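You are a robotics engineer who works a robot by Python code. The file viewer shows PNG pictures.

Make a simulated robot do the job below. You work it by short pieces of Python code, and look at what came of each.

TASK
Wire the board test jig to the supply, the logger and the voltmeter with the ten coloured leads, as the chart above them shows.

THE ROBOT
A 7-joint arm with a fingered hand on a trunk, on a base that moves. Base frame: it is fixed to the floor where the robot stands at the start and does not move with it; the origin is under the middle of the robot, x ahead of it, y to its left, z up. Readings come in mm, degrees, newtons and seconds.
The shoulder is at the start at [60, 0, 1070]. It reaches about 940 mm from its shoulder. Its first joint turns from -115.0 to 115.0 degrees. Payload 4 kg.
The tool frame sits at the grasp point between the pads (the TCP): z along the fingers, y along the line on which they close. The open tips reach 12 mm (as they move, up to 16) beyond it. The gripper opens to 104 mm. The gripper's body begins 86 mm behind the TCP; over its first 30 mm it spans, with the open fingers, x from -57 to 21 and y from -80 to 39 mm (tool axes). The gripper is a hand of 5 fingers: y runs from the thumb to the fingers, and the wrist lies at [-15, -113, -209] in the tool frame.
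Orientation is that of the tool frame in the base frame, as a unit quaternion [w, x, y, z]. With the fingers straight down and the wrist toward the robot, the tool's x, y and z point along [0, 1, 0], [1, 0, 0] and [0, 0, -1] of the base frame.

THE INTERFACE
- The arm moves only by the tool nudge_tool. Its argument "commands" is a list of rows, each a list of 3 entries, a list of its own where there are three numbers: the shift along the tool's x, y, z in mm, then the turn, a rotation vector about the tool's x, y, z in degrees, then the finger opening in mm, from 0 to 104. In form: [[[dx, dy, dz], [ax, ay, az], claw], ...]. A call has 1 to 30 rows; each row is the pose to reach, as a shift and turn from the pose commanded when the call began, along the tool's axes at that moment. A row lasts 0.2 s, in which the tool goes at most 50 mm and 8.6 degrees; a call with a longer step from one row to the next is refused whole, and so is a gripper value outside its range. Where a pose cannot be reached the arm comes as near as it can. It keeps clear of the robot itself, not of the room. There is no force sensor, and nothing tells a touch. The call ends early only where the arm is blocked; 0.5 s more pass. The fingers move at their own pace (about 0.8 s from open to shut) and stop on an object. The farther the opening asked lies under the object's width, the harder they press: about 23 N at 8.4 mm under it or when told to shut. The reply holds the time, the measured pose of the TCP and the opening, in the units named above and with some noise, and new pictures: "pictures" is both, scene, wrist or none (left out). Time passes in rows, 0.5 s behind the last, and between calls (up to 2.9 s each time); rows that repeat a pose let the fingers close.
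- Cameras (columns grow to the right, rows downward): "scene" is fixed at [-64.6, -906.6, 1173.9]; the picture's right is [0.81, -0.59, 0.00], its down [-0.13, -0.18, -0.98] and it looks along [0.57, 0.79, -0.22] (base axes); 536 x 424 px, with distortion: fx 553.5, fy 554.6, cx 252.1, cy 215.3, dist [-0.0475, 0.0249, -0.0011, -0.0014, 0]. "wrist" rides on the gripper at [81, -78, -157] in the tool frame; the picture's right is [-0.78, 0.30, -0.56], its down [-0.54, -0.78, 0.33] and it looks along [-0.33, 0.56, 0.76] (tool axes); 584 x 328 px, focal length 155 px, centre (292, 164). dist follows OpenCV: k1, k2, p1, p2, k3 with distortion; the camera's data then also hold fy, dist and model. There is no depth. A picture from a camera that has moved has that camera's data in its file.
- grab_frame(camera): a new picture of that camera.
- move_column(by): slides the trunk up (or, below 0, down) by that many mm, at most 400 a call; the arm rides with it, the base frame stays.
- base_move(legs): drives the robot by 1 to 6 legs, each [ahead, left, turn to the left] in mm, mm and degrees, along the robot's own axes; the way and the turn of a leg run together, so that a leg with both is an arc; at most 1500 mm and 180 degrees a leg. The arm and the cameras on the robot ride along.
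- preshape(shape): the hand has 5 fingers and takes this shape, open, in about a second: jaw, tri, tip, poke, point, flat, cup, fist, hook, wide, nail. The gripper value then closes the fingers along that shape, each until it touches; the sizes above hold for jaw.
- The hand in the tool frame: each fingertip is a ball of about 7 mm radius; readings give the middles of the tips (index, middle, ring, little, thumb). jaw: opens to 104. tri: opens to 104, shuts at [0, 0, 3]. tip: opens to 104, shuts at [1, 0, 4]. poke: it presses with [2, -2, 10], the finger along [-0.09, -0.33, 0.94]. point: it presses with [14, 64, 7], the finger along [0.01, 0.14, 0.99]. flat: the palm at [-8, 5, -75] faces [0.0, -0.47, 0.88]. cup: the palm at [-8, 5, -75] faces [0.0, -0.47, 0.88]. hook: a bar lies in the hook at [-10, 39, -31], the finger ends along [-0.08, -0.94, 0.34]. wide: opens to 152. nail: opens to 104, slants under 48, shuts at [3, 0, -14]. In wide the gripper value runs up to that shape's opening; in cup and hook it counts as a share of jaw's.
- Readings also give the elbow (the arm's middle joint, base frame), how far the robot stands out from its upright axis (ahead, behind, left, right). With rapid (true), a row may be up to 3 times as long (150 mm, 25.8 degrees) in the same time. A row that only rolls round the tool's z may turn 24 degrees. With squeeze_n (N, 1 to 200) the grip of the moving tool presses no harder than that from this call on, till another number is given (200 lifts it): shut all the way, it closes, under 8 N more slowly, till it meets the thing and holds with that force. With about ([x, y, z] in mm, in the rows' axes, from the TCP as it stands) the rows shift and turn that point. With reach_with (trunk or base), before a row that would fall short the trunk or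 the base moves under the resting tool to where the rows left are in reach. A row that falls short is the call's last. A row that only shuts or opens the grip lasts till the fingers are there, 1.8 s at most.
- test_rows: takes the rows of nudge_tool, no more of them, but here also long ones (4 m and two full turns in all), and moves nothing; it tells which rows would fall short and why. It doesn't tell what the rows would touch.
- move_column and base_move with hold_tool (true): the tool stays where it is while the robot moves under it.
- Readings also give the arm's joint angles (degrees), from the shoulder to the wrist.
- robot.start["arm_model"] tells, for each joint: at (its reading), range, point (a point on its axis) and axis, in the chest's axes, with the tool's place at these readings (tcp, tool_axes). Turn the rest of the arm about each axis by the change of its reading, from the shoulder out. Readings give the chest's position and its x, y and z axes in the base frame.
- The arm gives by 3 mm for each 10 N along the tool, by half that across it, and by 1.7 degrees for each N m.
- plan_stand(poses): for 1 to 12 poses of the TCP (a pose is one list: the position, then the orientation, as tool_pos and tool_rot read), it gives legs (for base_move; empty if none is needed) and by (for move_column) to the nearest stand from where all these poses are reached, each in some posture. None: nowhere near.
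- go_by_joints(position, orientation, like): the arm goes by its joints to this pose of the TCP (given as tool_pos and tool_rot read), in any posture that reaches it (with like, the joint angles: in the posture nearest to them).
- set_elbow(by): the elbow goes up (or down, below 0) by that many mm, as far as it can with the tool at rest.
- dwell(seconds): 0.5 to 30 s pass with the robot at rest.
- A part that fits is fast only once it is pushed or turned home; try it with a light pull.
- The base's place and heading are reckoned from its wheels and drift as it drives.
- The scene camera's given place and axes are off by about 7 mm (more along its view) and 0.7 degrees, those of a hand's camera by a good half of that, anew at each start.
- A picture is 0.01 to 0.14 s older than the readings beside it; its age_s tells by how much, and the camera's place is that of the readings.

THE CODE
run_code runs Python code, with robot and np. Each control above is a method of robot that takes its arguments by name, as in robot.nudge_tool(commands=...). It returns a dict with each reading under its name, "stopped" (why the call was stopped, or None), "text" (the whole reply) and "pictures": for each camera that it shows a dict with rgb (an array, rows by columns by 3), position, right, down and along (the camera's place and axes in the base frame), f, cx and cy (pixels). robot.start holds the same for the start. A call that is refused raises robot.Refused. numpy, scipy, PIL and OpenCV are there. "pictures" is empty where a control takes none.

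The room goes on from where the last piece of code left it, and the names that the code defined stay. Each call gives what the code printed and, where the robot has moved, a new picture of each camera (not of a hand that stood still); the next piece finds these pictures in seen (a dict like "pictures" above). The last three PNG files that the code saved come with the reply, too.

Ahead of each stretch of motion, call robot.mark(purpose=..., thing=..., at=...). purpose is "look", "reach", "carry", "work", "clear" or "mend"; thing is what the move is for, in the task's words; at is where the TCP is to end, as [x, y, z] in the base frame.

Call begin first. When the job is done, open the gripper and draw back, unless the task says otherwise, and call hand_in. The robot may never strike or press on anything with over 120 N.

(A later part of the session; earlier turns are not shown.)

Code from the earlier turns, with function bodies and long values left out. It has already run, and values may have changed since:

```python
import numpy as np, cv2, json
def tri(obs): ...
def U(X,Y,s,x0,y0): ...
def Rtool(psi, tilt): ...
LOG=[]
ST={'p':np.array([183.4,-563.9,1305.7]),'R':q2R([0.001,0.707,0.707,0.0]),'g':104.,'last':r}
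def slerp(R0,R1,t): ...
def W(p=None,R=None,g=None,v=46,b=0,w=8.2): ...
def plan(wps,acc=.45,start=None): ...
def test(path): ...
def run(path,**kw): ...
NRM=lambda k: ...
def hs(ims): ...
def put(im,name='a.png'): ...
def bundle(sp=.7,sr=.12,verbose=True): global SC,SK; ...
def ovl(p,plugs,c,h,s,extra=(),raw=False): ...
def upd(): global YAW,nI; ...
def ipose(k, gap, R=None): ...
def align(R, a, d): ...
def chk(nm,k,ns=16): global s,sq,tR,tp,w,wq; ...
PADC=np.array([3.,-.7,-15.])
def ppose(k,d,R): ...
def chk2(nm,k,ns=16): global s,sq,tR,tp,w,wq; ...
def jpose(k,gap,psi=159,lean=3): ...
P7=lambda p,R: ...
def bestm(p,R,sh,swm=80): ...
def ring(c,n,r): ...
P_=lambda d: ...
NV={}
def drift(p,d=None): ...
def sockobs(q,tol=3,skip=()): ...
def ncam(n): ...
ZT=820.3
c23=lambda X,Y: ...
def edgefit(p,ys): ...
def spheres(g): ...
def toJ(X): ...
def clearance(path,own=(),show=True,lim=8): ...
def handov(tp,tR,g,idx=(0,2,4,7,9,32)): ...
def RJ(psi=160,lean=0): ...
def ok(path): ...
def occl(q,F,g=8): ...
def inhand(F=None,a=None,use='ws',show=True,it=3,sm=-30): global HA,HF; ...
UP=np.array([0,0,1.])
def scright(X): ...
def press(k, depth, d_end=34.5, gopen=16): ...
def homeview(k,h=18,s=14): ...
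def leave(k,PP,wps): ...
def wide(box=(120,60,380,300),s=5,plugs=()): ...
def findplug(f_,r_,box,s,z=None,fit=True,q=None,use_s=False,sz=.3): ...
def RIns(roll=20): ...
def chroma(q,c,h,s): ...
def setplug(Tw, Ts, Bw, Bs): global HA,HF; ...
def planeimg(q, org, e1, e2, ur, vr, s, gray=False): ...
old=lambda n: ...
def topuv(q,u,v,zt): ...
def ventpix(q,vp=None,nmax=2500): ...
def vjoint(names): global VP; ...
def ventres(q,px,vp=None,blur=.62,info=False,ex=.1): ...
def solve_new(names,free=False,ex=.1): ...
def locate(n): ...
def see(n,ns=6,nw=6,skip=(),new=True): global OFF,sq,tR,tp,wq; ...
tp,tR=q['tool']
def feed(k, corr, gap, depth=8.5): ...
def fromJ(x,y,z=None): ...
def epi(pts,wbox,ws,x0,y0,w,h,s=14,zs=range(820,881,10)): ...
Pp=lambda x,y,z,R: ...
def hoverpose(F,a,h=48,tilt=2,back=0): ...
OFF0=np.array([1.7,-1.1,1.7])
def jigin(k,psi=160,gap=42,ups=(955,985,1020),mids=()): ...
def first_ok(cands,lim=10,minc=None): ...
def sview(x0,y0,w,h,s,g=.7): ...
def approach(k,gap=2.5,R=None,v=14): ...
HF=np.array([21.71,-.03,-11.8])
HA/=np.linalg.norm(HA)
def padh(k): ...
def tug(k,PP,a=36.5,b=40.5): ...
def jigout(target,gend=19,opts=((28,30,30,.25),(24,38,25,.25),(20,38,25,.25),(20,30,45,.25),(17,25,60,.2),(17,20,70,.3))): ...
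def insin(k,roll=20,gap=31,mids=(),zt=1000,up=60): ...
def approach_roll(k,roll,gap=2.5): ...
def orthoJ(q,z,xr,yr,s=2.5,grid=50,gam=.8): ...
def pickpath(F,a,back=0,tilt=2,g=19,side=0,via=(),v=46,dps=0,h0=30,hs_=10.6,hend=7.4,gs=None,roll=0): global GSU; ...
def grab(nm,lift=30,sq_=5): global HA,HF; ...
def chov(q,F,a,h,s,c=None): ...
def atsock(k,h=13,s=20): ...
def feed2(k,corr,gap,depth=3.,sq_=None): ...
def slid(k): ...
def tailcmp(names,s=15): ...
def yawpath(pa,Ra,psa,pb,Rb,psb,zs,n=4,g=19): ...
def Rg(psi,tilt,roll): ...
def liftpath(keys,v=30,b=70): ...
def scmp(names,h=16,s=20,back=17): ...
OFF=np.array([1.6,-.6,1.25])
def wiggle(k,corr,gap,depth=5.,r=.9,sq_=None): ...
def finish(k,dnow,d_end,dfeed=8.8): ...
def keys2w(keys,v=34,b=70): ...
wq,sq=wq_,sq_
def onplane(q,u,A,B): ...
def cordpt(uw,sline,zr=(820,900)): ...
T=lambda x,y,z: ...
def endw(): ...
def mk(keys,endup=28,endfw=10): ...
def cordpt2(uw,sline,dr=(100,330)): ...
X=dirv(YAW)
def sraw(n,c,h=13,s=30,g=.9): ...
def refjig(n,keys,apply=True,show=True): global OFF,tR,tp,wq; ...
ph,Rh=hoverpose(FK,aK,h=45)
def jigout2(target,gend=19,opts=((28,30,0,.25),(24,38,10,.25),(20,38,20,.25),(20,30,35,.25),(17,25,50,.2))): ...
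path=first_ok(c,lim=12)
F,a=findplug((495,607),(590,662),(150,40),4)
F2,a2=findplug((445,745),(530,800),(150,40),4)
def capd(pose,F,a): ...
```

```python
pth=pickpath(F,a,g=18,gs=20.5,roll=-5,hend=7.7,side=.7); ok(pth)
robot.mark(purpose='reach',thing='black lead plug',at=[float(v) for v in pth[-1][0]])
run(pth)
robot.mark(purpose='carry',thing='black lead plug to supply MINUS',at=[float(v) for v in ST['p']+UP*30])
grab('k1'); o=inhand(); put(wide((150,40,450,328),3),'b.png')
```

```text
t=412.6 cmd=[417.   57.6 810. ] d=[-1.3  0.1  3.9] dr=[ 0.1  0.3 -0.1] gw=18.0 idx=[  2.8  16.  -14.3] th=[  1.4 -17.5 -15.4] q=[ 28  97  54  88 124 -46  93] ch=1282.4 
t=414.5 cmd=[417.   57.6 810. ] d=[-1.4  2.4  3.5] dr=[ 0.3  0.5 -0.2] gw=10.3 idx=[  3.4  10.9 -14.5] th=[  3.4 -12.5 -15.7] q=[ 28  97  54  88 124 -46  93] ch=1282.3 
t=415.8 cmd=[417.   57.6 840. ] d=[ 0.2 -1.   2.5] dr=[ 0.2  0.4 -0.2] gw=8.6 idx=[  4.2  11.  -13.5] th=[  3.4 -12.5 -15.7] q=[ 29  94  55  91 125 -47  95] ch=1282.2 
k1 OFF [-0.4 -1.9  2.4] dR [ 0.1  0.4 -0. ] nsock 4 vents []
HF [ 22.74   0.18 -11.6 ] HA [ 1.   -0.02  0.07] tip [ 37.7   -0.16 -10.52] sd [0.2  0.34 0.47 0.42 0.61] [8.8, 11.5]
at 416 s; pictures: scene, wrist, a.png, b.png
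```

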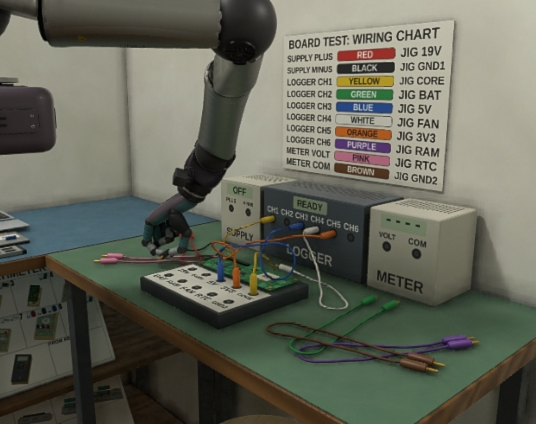

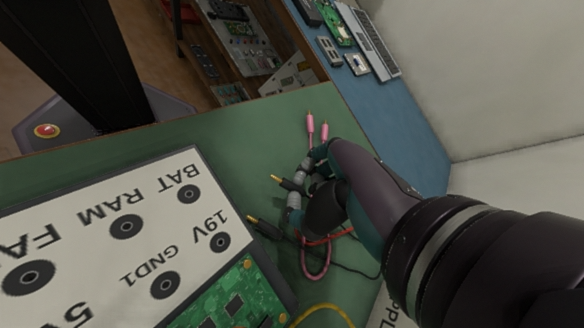

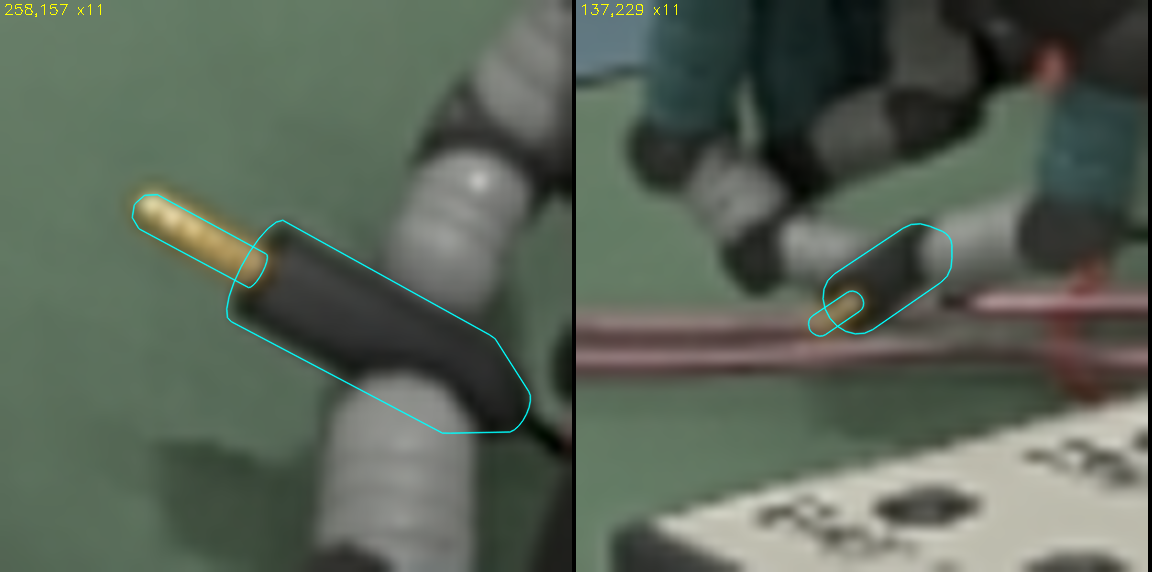

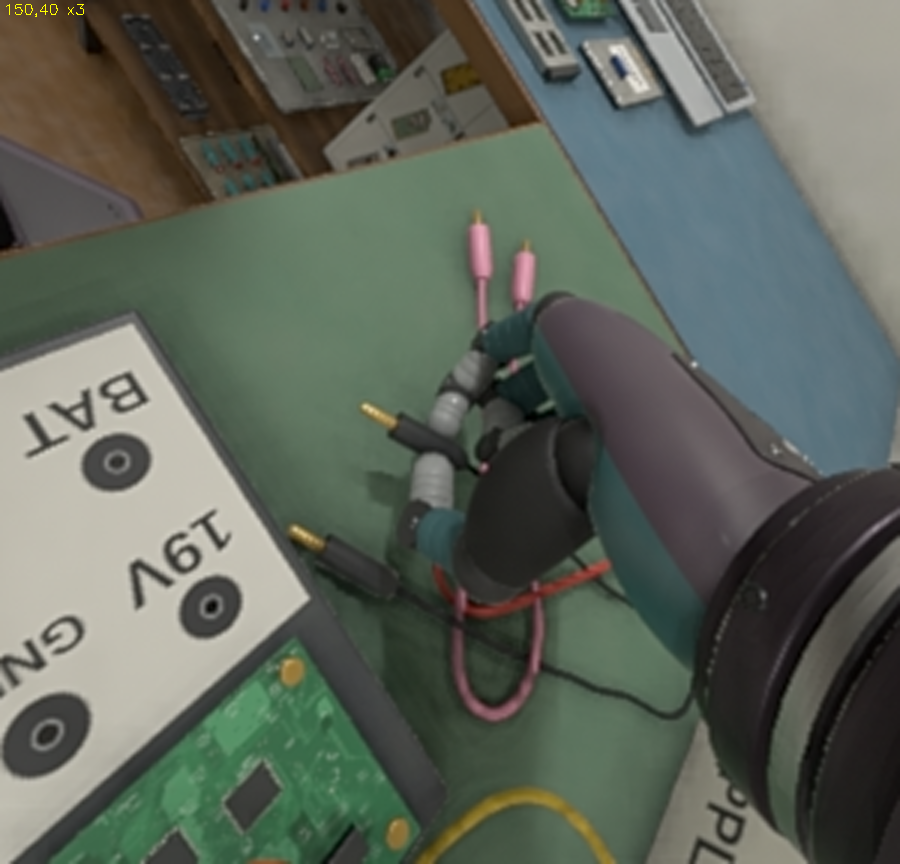

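```python
def ptr(R):
    x=R[:,0]; psi=np.degrees(np.arctan2(x[1],x[0])); tilt=np.degrees(np.arcsin(x[2])); d=Rtool(psi,tilt).T@R; return round(psi),round(tilt),round(-np.degrees(np.arctan2(d[2,1],d[1,1])))
for L in LOG:
    if L['p'][2]>1050 and L['clock']>250: print(L['clock'],np.round(toJ(L['p']+L['R']@PADC)[:2]),round((L['p']+L['R']@PADC)[2]),ptr(L['R']),L['q'].round())
print(ptr(ST['R']))
V={'a':[((25,188,940),(-140,15,-3)),((55,215,1090),(-110,45,0)),((75,235,1240),(-75,60,0)),((75,250,1345),(-45,65,0))],
   'b':[((25,188,940),(-140,15,-3)),((55,215,1090),(-100,30,0)),((75,235,1240),(-55,50,0)),((75,250,1345),(-20,60,0))],
   'c':[((25,188,940),(-135,10,-3)),((55,215,1090),(-80,25,0)),((75,235,1240),(-25,50,0)),((75,250,1345),(0,65,0))]}
res={}
for k_,keys in V.items():
    res[k_]=plan(liftpath(keys)); print(k_,len(res[k_]),test(res[k_])[:260]); clearance(res[k_],lim=15)
```

```text
279.9 [  87. -336.] 1346 (29, 55, 19) [ 76.  13.  39. 101. 139.   3. -89.]
(-145, 2, -5)
a 19 would fall short: row 10, 11, 12, 13, 14, 15, 16, 17, 18, 19 (row 10: joint 5, 6 at its end (1 is at the shoulder); short by 24.0 mm and 6.0 degrees; another posture of the arm reaches the last pose; with reach_with the robot looks for a place from which the r
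19 rows; near: {}
b 21 every row is in reach
fingertips at the last pose, as now bent (base frame): [[479.0, 124.0, 1344.0], [443.0, 152.0, 1356.0], [430.0, 160.0, 1345.0], [421.0, 163.0, 1337.0], [485.0, 146.0, 1345.0]]
21 rows; near: {}
c 22 every row is in reach
fingertips at the last pose, as now bent (base frame): [[483.0, 124.0, 1345.0], [439.0, 138.0, 1352.0], [425.0, 141.0, 1340.0], [416.0, 141.0, 1331.0], [481.0, 147.0, 1345.0]]
22 rows; near: {}
at 416 s; pictures: scene, wrist
```

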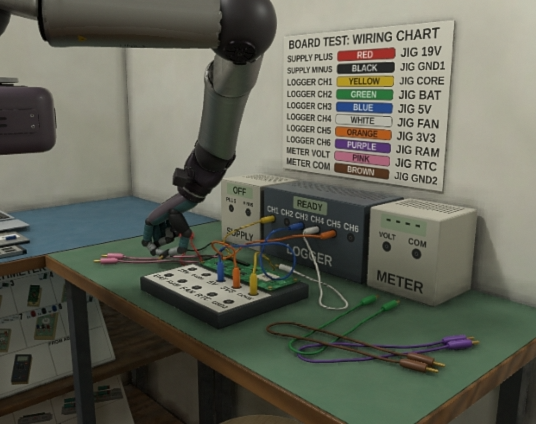

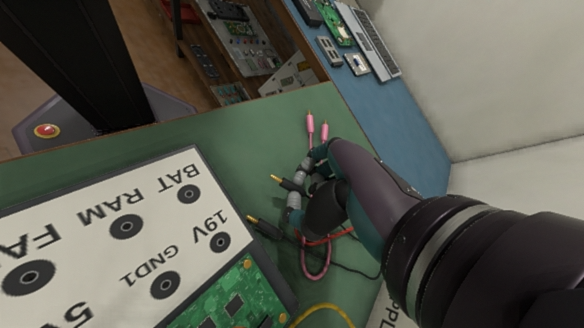

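```python
pth=plan(liftpath([((25,188,940),(-140,15,-3)),((55,215,1090),(-100,30,0)),((75,235,1250),(-50,52,0))])); ok(pth)
robot.mark(purpose='carry',thing='black lead, drawn out from under the red and pink ones',at=[float(v) for v in pth[-1][0]])
run(pth,squeeze_n=9)
see('k2',3,3); put(sview(80,130,200,170,6),'a.png')
```

```text
t=420.4 cmd=[ 485.5  113.5 1236. ] d=[ 3.1 -1.6  1.4] dr=[ 0.   0.6 -0.3] gw=8.1 idx=[  3.2  10.1 -13.8] th=[  3.4 -12.5 -15.7] q=[ -42   49    8   67  139 -115   29] ch=1278.6 
k2 OFF [ 2.  -2.   2.1] dR [-0.1  0.6 -0.1] nsock 0 vents [(0, 800, -76, 6.4)]
at 421 s; pictures: scene, wrist, a.png
```

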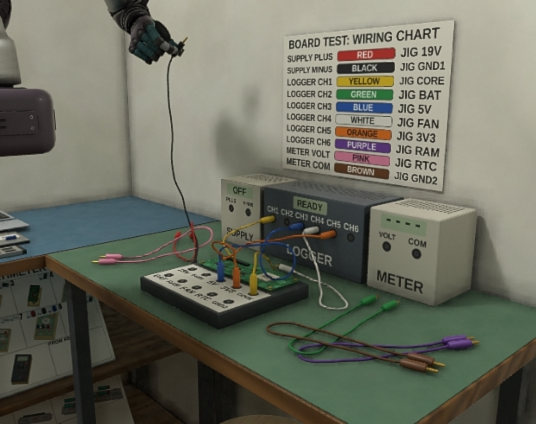

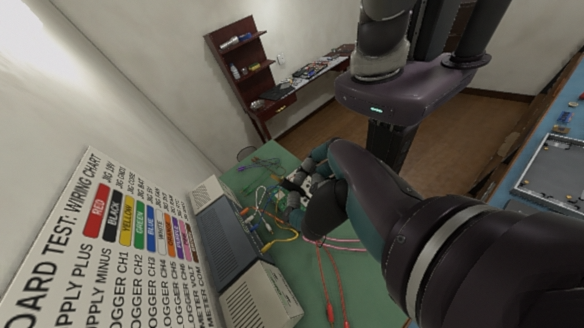

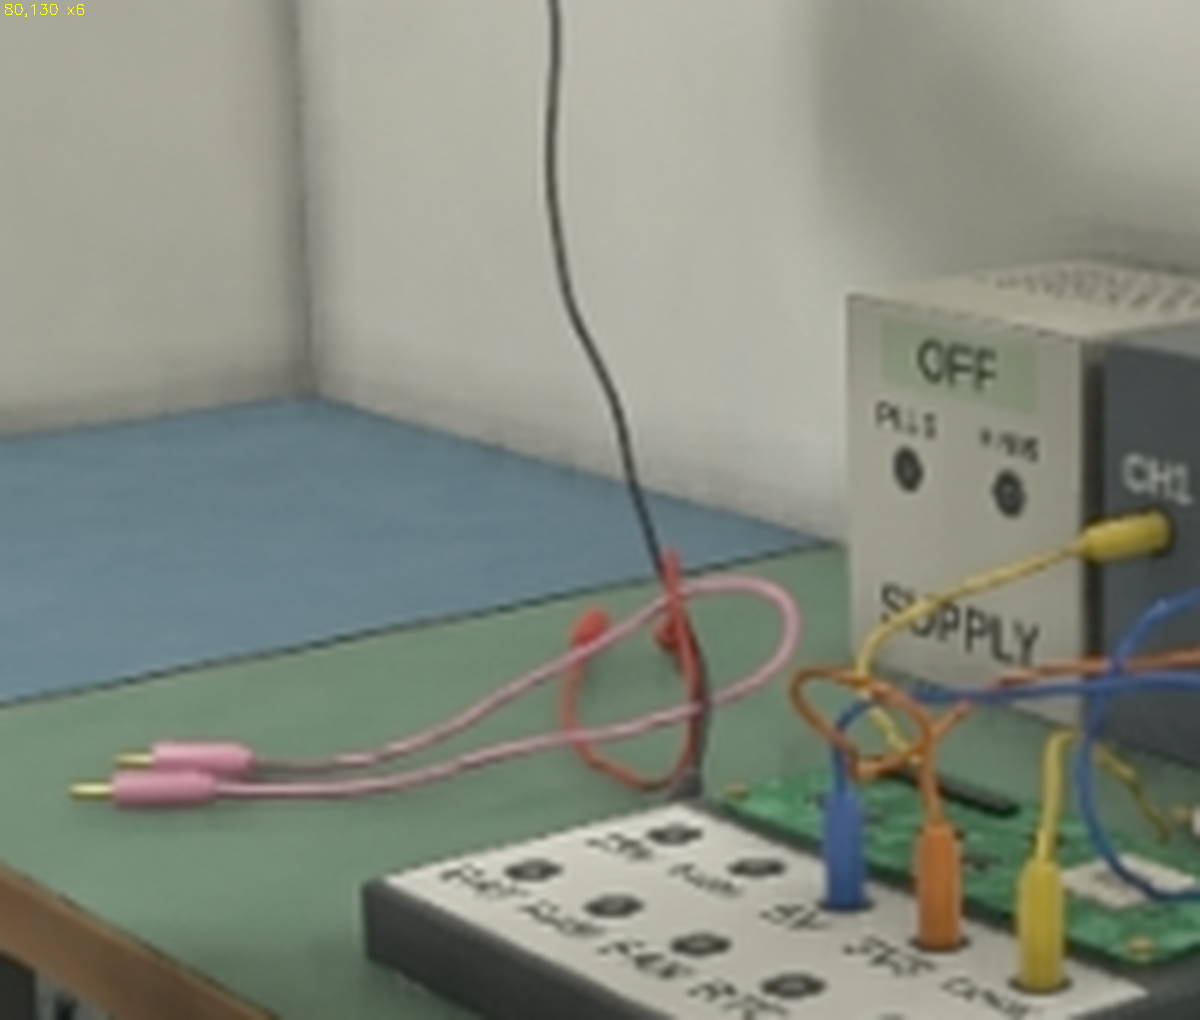

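```python
c=[plan(liftpath([((x,y,z),(ps,tl,0))],v=22)) for x,y,z,ps,tl in ((95,320,1350,-20,60),(85,320,1350,0,60),(75,310,1350,10,60),(75,300,1340,-10,50))]
pth=first_ok(c)
robot.mark(purpose='carry',thing='black lead, drawn out from under the red and pink ones',at=[float(v) for v in pth[-1][0]])
run(pth)
see('k3',2,2); put(sview(60,130,200,170,6),'a.png')
```

```text
variant 0 8 rows; near: {}
t=423.6 cmd=[ 499.2  203.7 1337.8] d=[ 4.7 -0.6  1.2] dr=[ 0.1  0.3 -0.3] gw=8.1 idx=[  3.2  10.1 -13.8] th=[  2.8 -12.  -14.2] q=[ -54   41    5   68  120 -108   12] ch=1278.5 
k3 OFF [ 1.8 -0.8  1.4] dR [-0.   0.2 -0.3] nsock 0 vents []
at 425 s; pictures: scene, wrist, a.png
```

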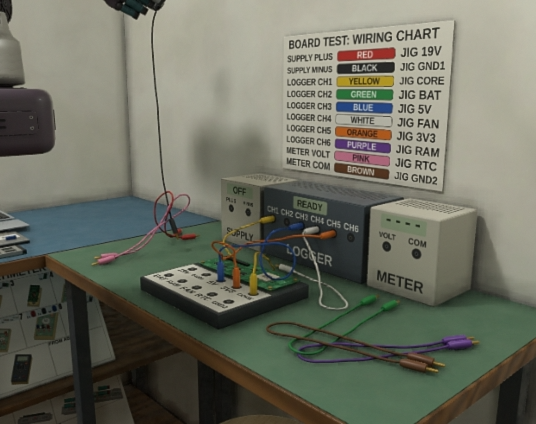

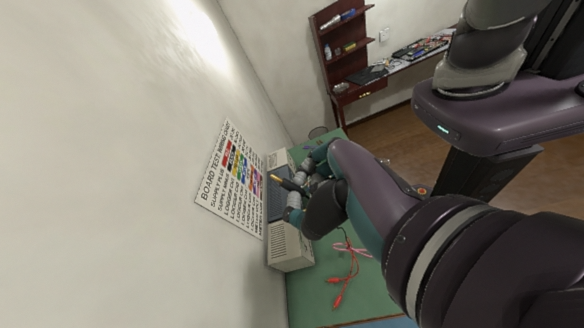

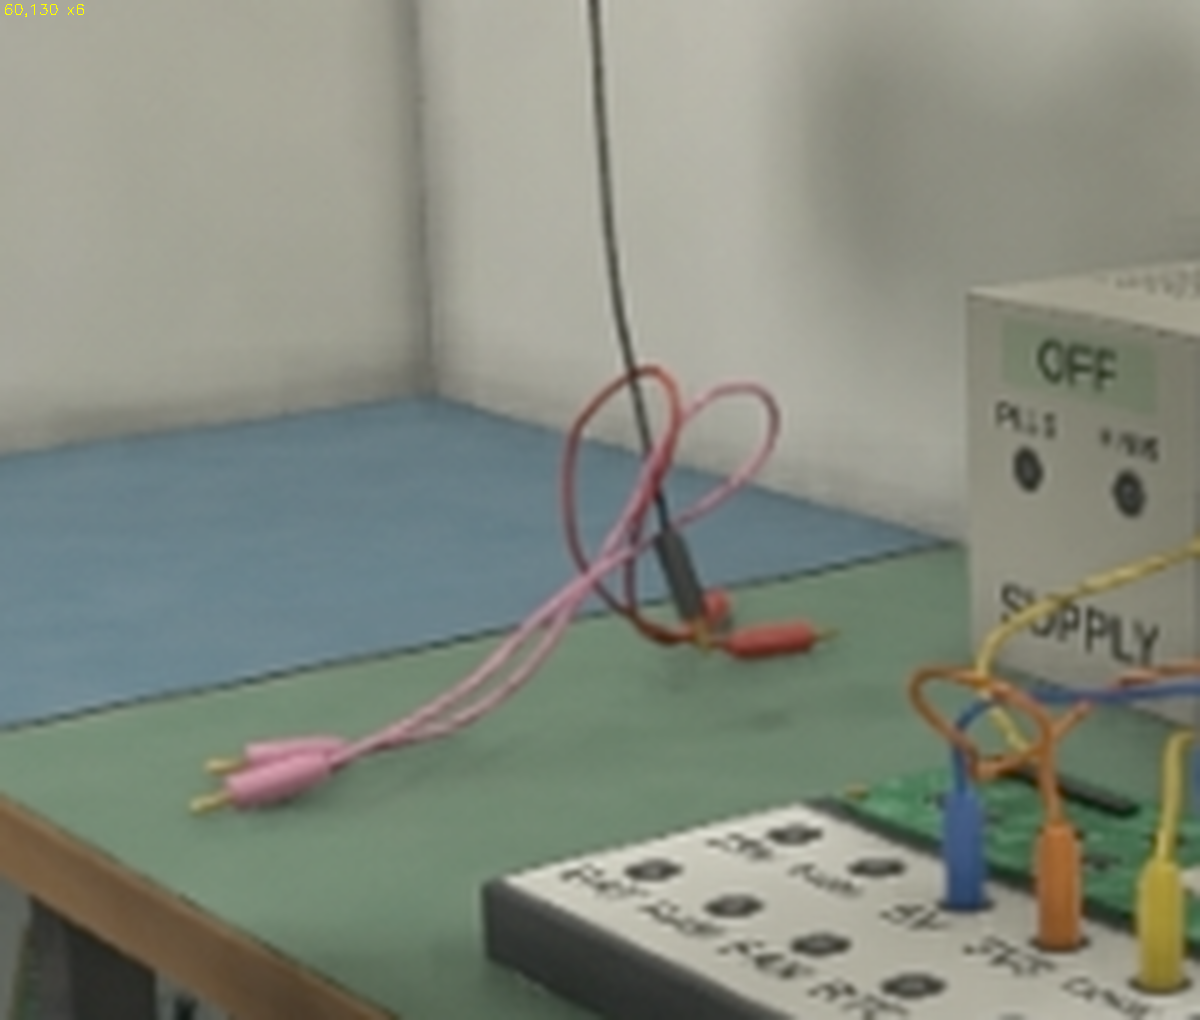

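```python
see('k3',12,12); put(hs([sview(140,180,70,70,13),wide((315,215,385,315),9)]),'a.png'); print(toJ(wq['position']))
```

```text
k3 OFF [ 1.8 -0.8  1.4] dR [-0.   0.2 -0.3] nsock 0 vents []
[ 53.37 431.36 647.34]
at 425 s; pictures: a.png
```

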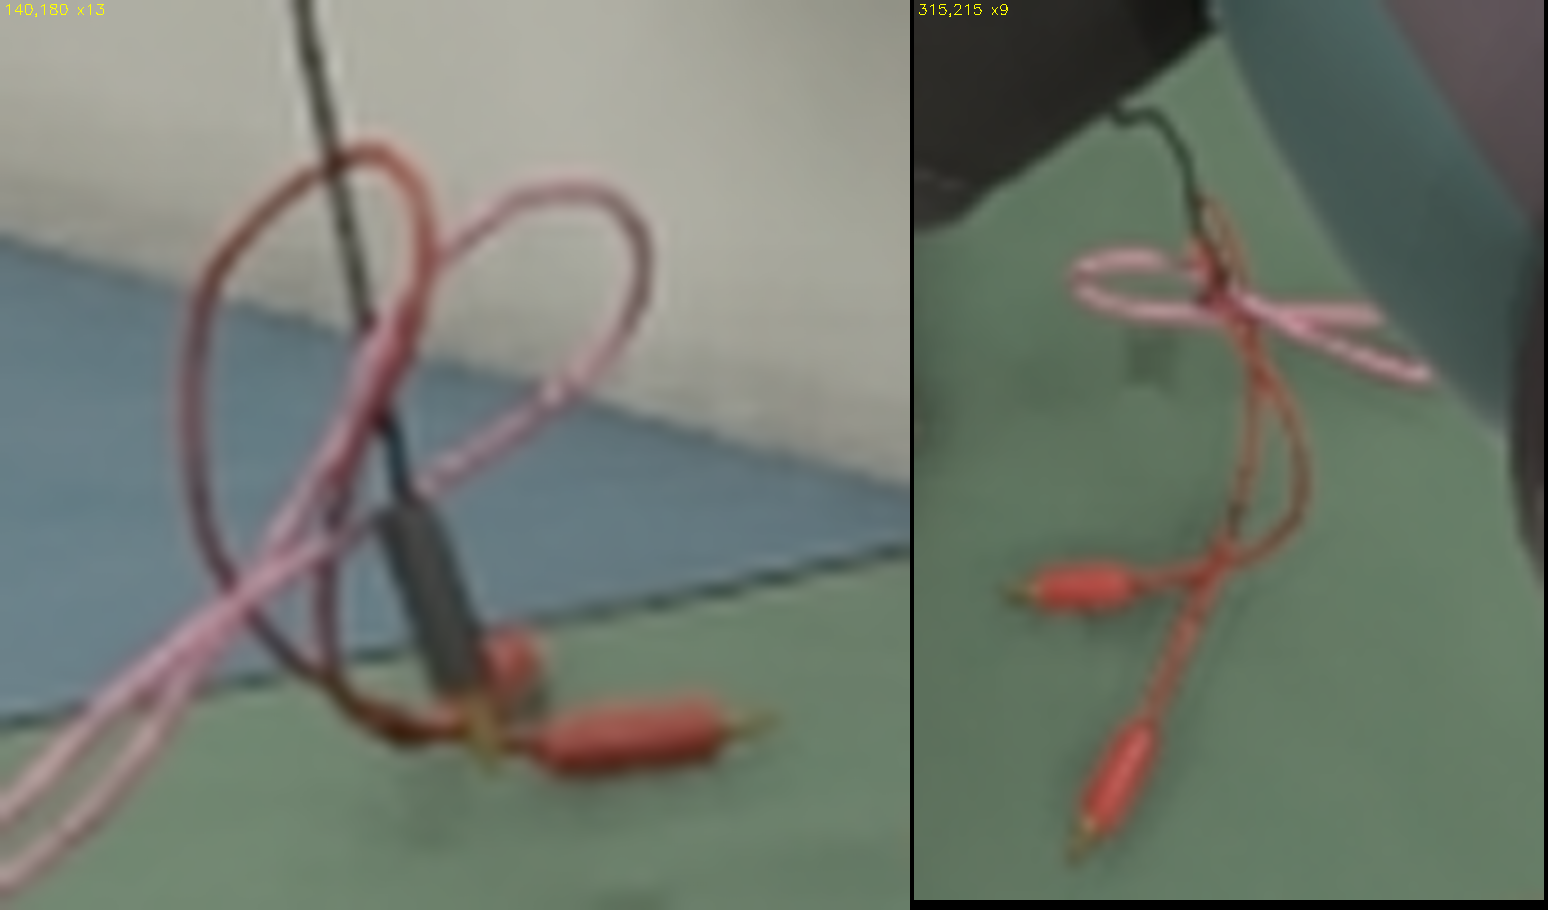

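```python
p0=ST['p']; R=ST['R']; pth=[(p0+UP*d,R,0.) for d in (45,75,75)]; ok(pth)
robot.mark(purpose='carry',thing='black lead, drawn out from under the red and pink ones',at=[float(v) for v in pth[-1][0]])
run(pth)
see('k4',3,3); put(hs([sview(90,140,130,130,7),wide((315,215,385,315),9)]),'a.png')
```

```text
t=425.7 cmd=[ 499.2  203.7 1412.8] d=[ 4.2 -1.1  2.2] dr=[ 0.1  0.4 -0.5] gw=8.1 idx=[  3.2  10.1 -13.8] th=[  2.8 -12.  -14.2] q=[ -58   38    0   60  120 -112    1] ch=1279.4 
k4 OFF [ 2.3 -1.   1.5] dR [ 0.1  0.3 -0.2] nsock 1 vents []
at 426 s; pictures: scene, wrist, a.png
```

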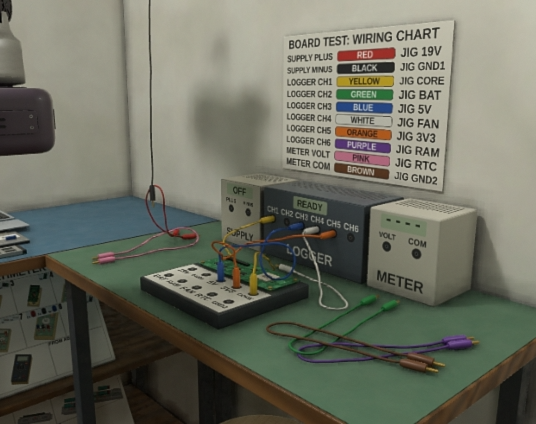

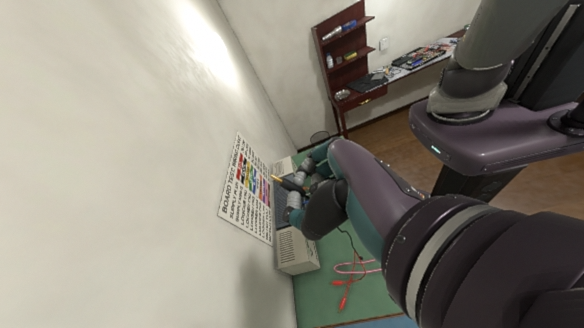

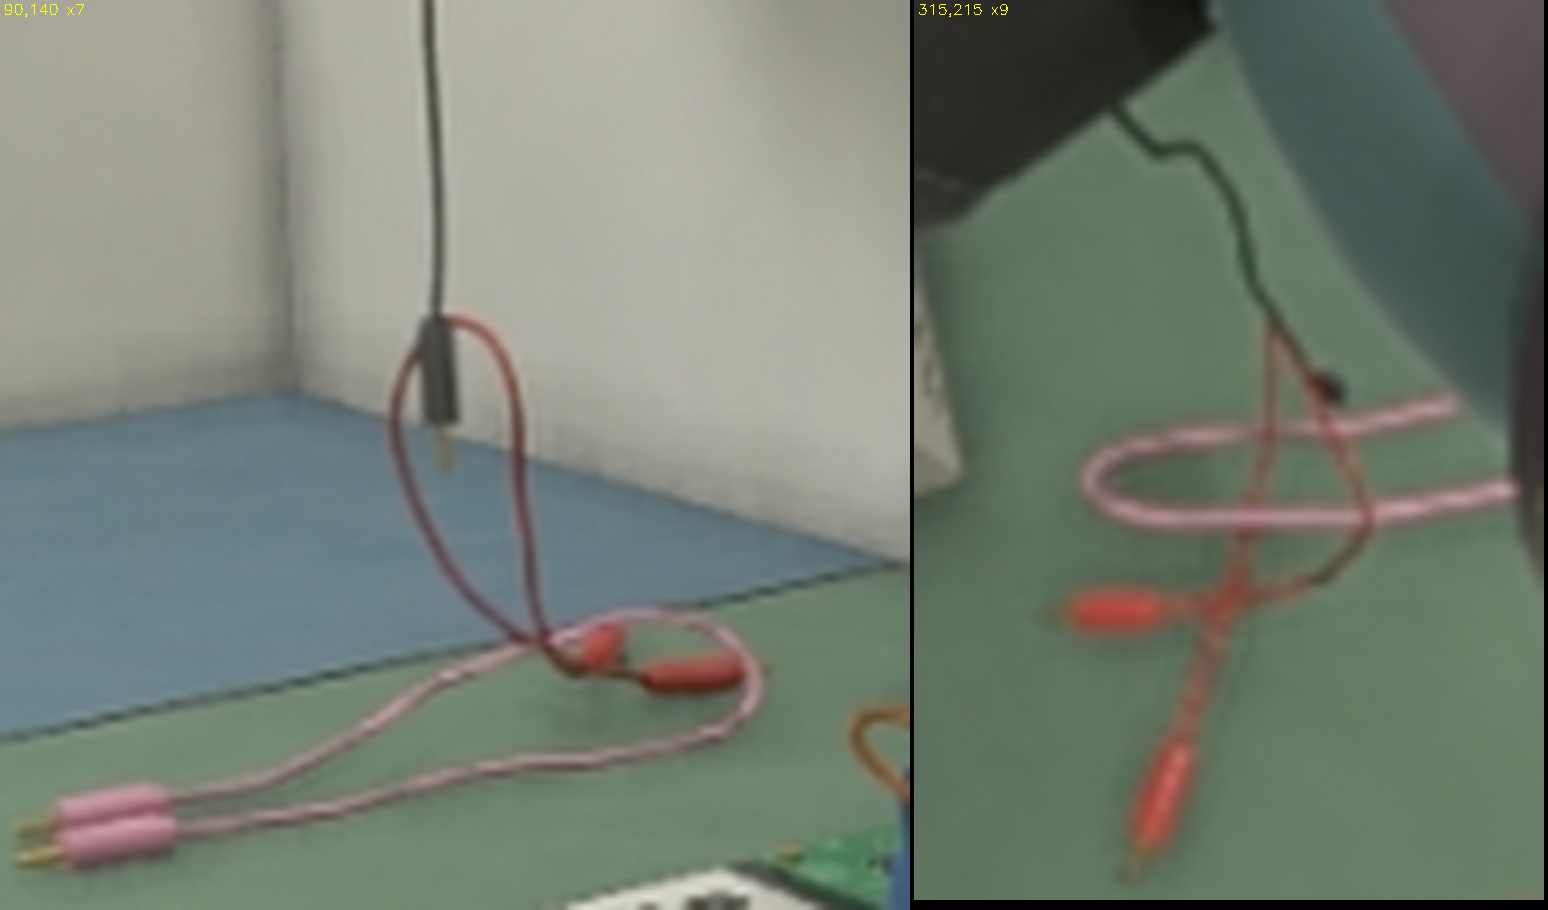

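```python
def smooth(p1,R1,n=13):
    p0,R0=ST['p'],ST['R']; v=np.minimum(np.arange(n)+.5,n-.5-np.arange(n)); t=np.cumsum(v)/v.sum()
    return [(p0+(p1-p0)*u,slerp(R0,R1,u),0.) for u in t]
k='MINUS'; Ri=align(RIns(24),HA,-NRM(k)); pi=ipose(k,31,Ri)-OFF0
print(toJ(pi+Ri@PADC))
for x,y,z,o in ((-70,195,1345,(-10,45,0)),(-70,195,1345,(-10,30,0)),(-70,195,1345,(10,30,10)),(-50,195,1345,(-20,30,0)),(-60,210,1345,(0,40,10))):
    R1=Rg(*o); p1=Pp(x,y,z,R1); a_=smooth(p1,R1)
    b_=plan([W(p1-UP*45,R1,0,v=14,b=20),W(Pp(x+65,y+20,1230,Rg(0,25,10)),Rg(0,25,10),0,v=28,b=60),W(Pp(70,260,1120,Rg(5,15,18)),Rg(5,15,18),0,v=30,b=60),W(Pp(135,225,1000,Ri),Ri,0,v=30,b=50),W(pi,Ri,0,v=20)],start=dict(p=p1,R=R1,g=0.))
    print(x,y,o,len(b_),test(a_+b_)[:230])
    res[(x,y,o)]=(a_,b_)
print(toJ(tri([(sq,U(445,470,7,90,140)),(wq,U(1330-914,392,9,315,215))])[0]))
```

```text
[155.94 188.25  58.55]
-70 195 (-10, 45, 0) 22 every row is in reach
fingertips at the last pose, as now bent (base frame): [[566.0, 70.0, 909.0], [550.0, 97.0, 944.0], [532.0, 100.0, 948.0], [520.0, 102.0, 952.0], [565.0, 91.0, 901.0]]
-70 195 (-10, 30, 0) 22 every row is in reach
fingertips at the last pose, as now bent (base frame): [[566.0, 70.0, 909.0], [550.0, 97.0, 944.0], [532.0, 100.0, 948.0], [520.0, 102.0, 952.0], [565.0, 91.0, 901.0]]
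-70 195 (10, 30, 10) 22 every row is in reach
fingertips at the last pose, as now bent (base frame): [[566.0, 70.0, 909.0], [550.0, 97.0, 944.0], [532.0, 100.0, 948.0], [520.0, 102.0, 952.0], [565.0, 91.0, 901.0]]
-50 195 (-20, 30, 0) 22 every row is in reach
fingertips at the last pose, as now bent (base frame): [[566.0, 70.0, 909.0], [550.0, 97.0, 944.0], [532.0, 100.0, 948.0], [520.0, 102.0, 952.0], [565.0, 91.0, 901.0]]
-60 210 (0, 40, 10) 22 every row is in reach
fingertips at the last pose, as now bent (base frame): [[566.0, 70.0, 909.0], [550.0, 97.0, 944.0], [532.0, 100.0, 948.0], [520.0, 102.0, 952.0], [565.0, 91.0, 901.0]]
[ 54.27 305.96  75.87]
at 426 s; pictures: scene, wrist
```

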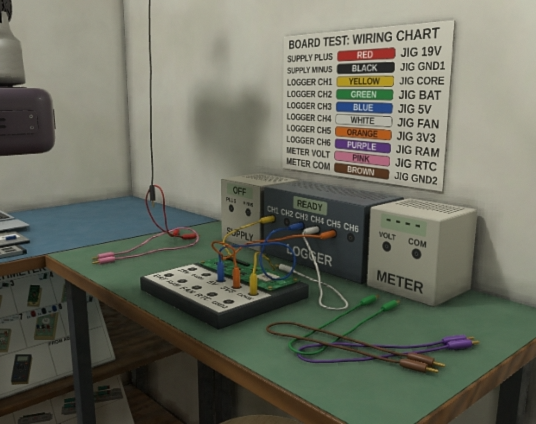

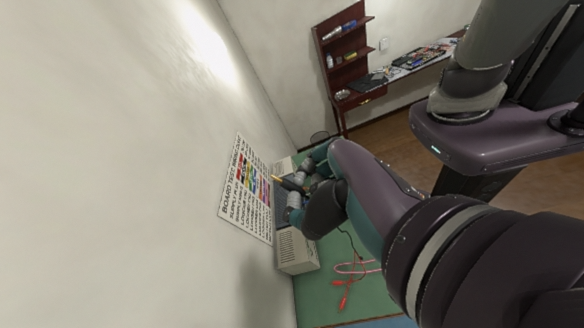

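```python
R1=Rg(-5,45,0); p1=Pp(-50,200,1345,R1); a_=smooth(p1,R1); ok(a_)
robot.mark(purpose='carry',thing='black lead, free plug to the bench beside the jig',at=[float(v) for v in p1])
run(a_)
def track(n,box,s=5):
    ims=[]
    for i in range(n):
        r=robot.grab_frame(camera='scene'); x0,y0,w,h=box; ims.append(cv2.resize(r['pictures']['scene']['rgb'][y0:y0+h,x0:x0+w],None,fx=s,fy=s,interpolation=cv2.INTER_CUBIC))
    return hs(ims)
put(track(5,(70,190,130,110),3),'b.png')
see('k5',3,3); put(hs([sview(70,170,150,130,6),wide((250,150,430,328),5)]),'a.png')
```

```text
t=429.4 cmd=[ 364.6   71.9 1330.8] d=[ 3.3 -1.2  2.2] dr=[-0.1  0.  -0.4] gw=7.7 idx=[  3.6   9.9 -14.2] th=[  2.8 -12.  -14.2] q=[-56   4   7 113 131 -93   5] ch=1280.2 
k5 OFF [ 1.7 -1.7  2.4] dR [-0.2  0.2 -0.2] nsock 2 vents []
at 434 s; pictures: scene, wrist, b.png, a.png
```

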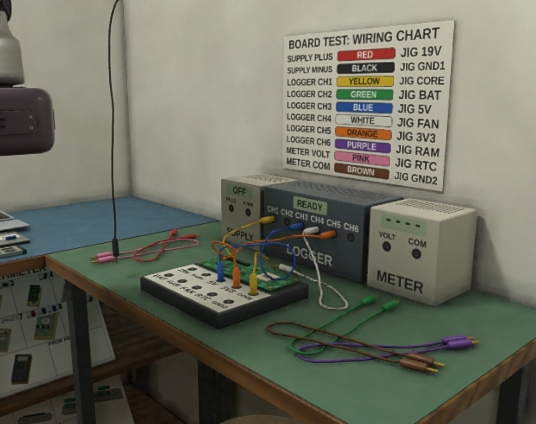

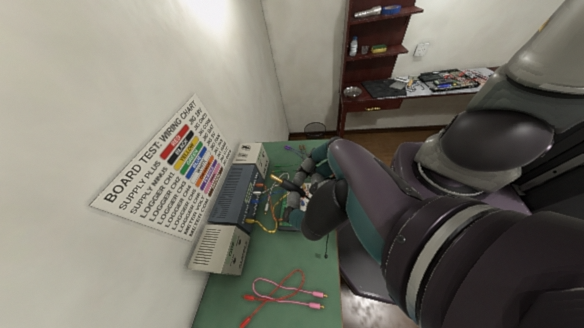

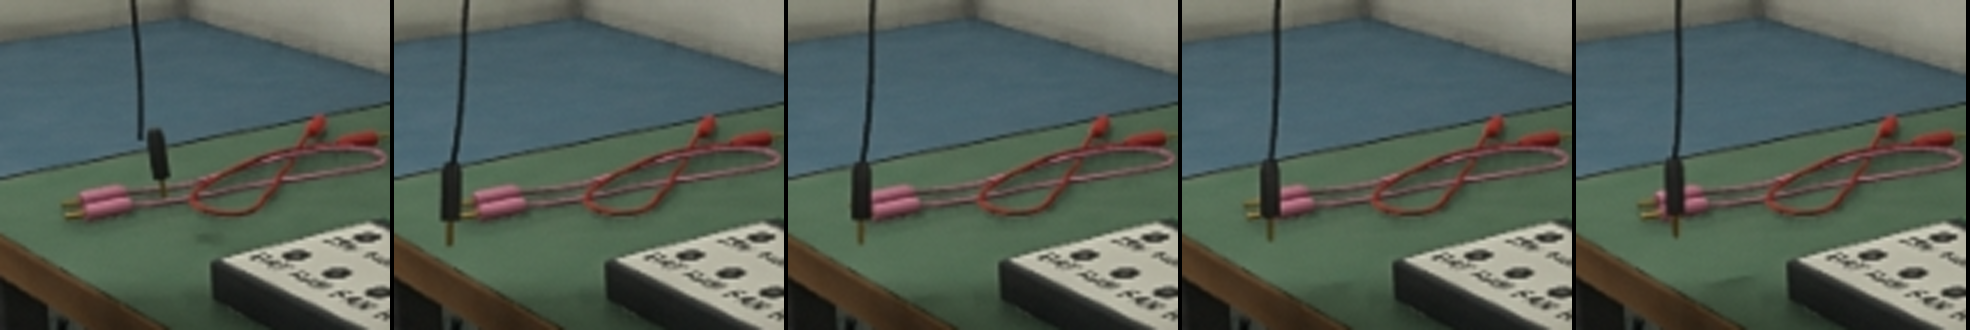

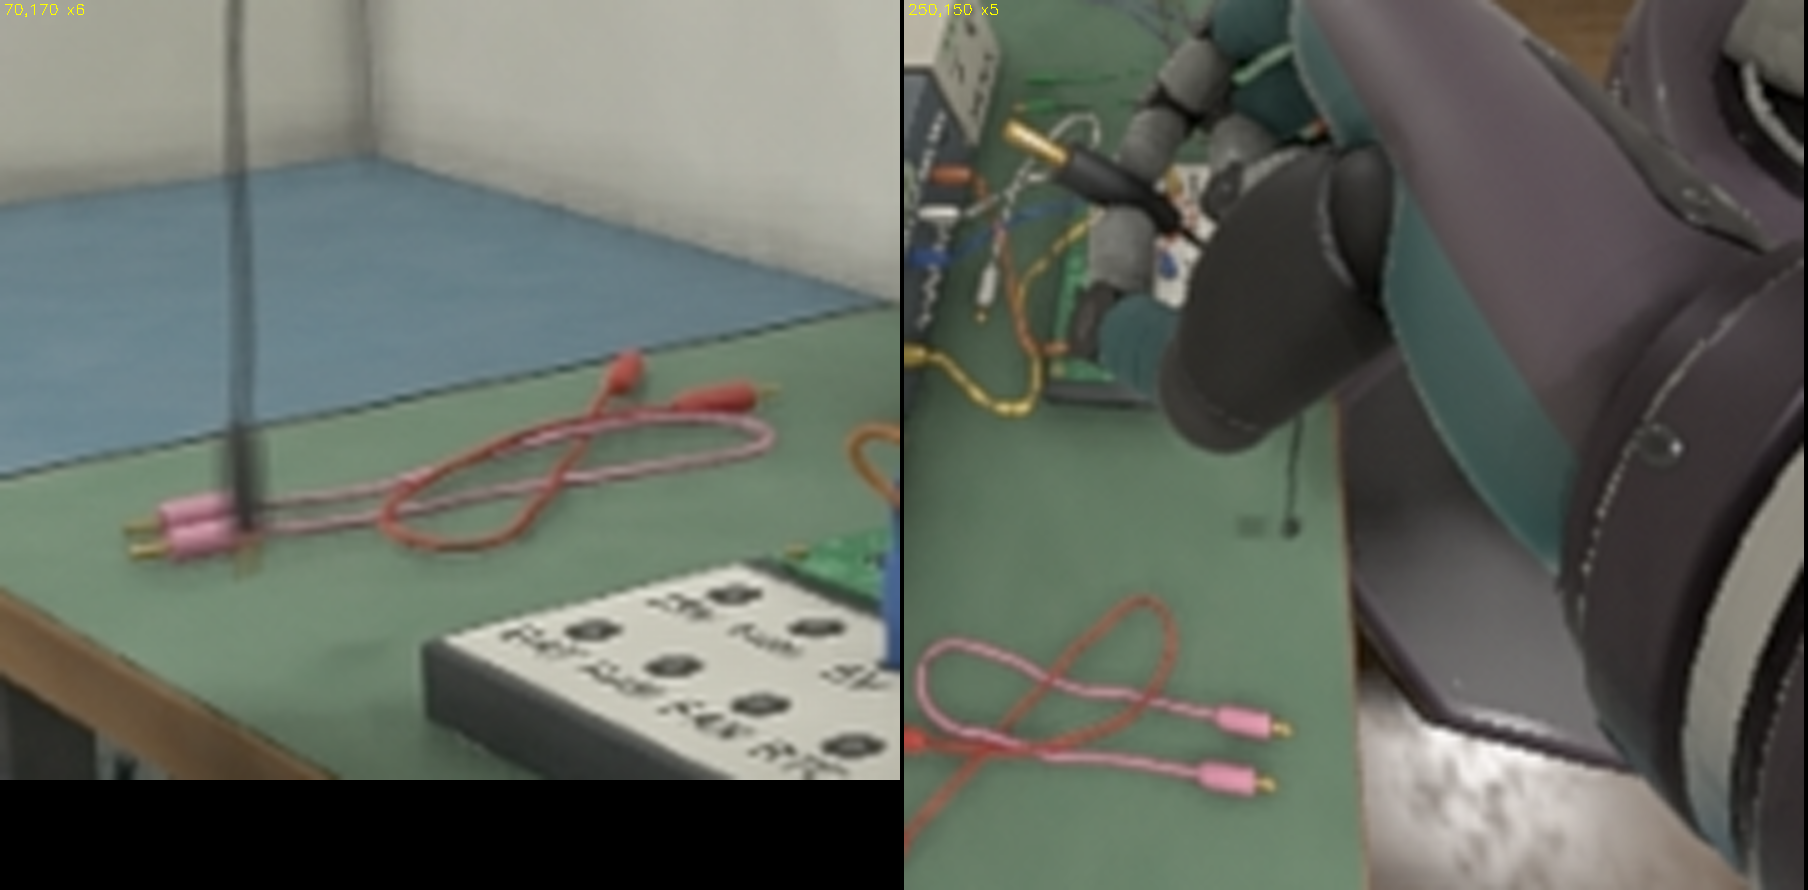

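```python
print(toJ(tri([(sq,U(247,575,6,70,170)),(wq,U(1291-904,527,5,250,150))])[0]))
put(orthoJ(wq,ZT+3,(-150,240),(90,450),s=2.4),'c.png')
p1=ST['p']; R1=ST['R']
b_=plan([W(p1-UP*32+X*10,R1,0,v=12,b=12),W(Pp(10,205,1265,Rg(0,35,5)),Rg(0,35,5),0,v=22,b=40),W(Pp(85,225,1150,Rg(3,20,14)),Rg(3,20,14),0,v=30,b=60),W(Pp(140,215,1010,Ri),Ri,0,v=30,b=50),W(pi,Ri,0,v=20)])
ok(b_); clearance(b_,lim=15)
robot.mark(purpose='carry',thing='black lead plug to supply MINUS',at=[float(v) for v in pi])
run(b_)
see('k6',6,8); o=inhand(); put(sview(70,170,220,130,7),'b.png')
```

```text
[-104.13  196.4     2.49]
22 rows; near: {}
t=440.9 cmd=[563.3  74.5 891. ] d=[ 0.9 -2.1  0.3] dr=[ 0.1  0.3 -0.4] gw=7.8 idx=[  3.6   9.9 -14.2] th=[  3.3 -12.1 -15.1] q=[-38  86   0  53 130 -85 -30] ch=1276.8 
k6 OFF [ 0.9 -1.4  1.9] dR [ 0.1  0.2 -0.2] nsock 0 vents [(0, 800, -102, 6.3)]
HF [ 23.67  -0.68 -12.87] HA [ 1.   -0.03  0.01] tip [ 38.66  -1.05 -12.65] sd [0.39 0.68 0.54 0.69 0.48] [7.6, 6.2]
at 441 s; pictures: scene, wrist, c.png, a.png, b.png
```

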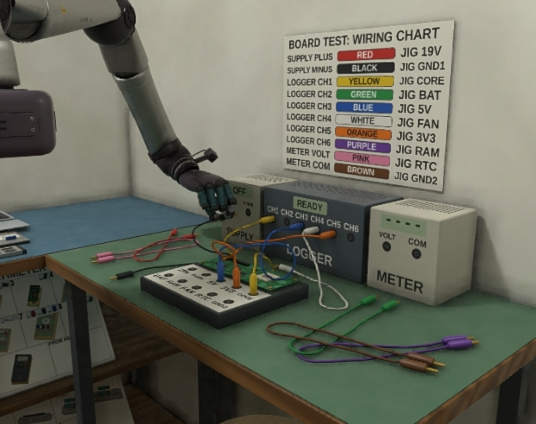

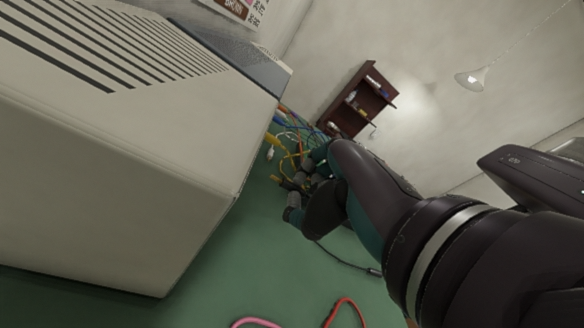

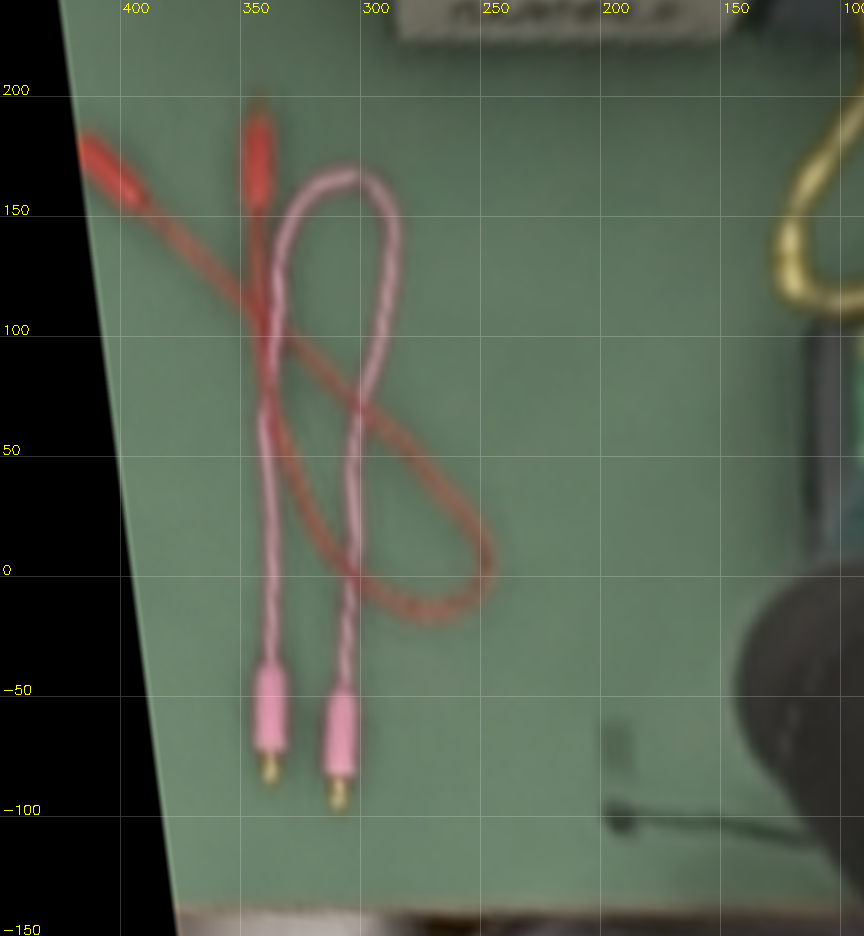

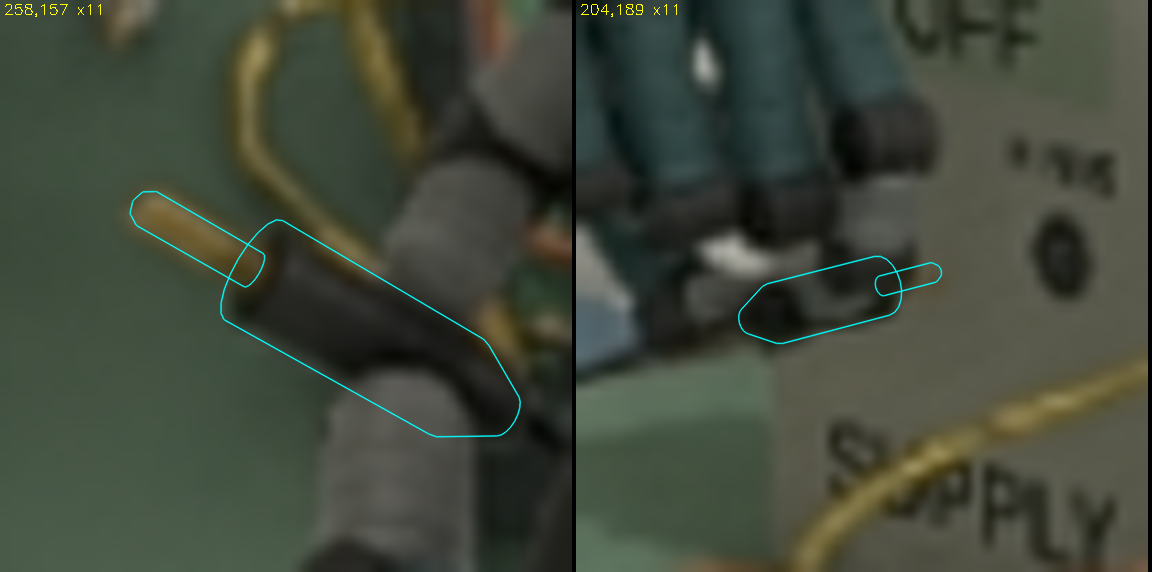

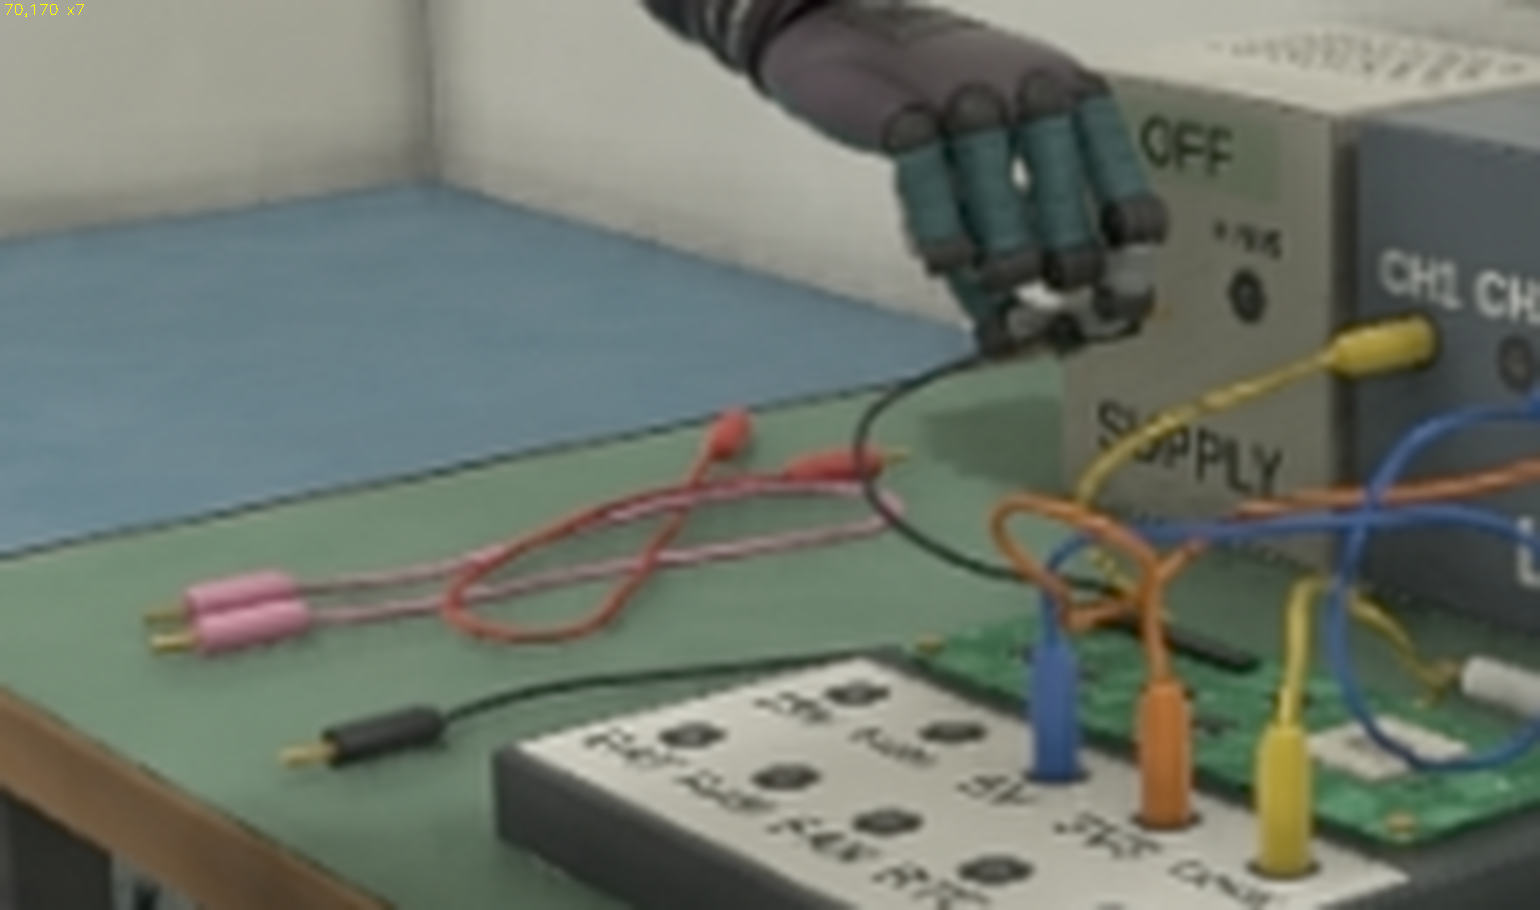

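```python
see('k6',20,10); o=inhand(show=False)
F=tp+tR@HF; a=tR@HA
put(hs([chroma(sq,F+8*a,12,22),chov(sq,F,a,12,22,F+8*a),ovl(wq,[(F,a)],F-0*a,20,13)]),'a.png')
print(NV['k6']['pv'], toJ(F+15*a)-toJ(SK[k]))
```

```text
k6 OFF [ 0.8 -1.4  1.9] dR [ 0.1  0.2 -0.2] nsock 0 vents [(0, 800, -102, 6.0)]
HF [ 23.67  -0.68 -12.87] HA [ 1.   -0.03  0.01] tip [ 38.66  -1.05 -12.65] sd [0.39 0.67 0.53 0.69 0.48] [7.5, 6.1]
[ 0.71  0.11 -0.44  0.03  0.02 -0.02] [-31.69   1.35   1.79]
at 441 s; pictures: a.png
```

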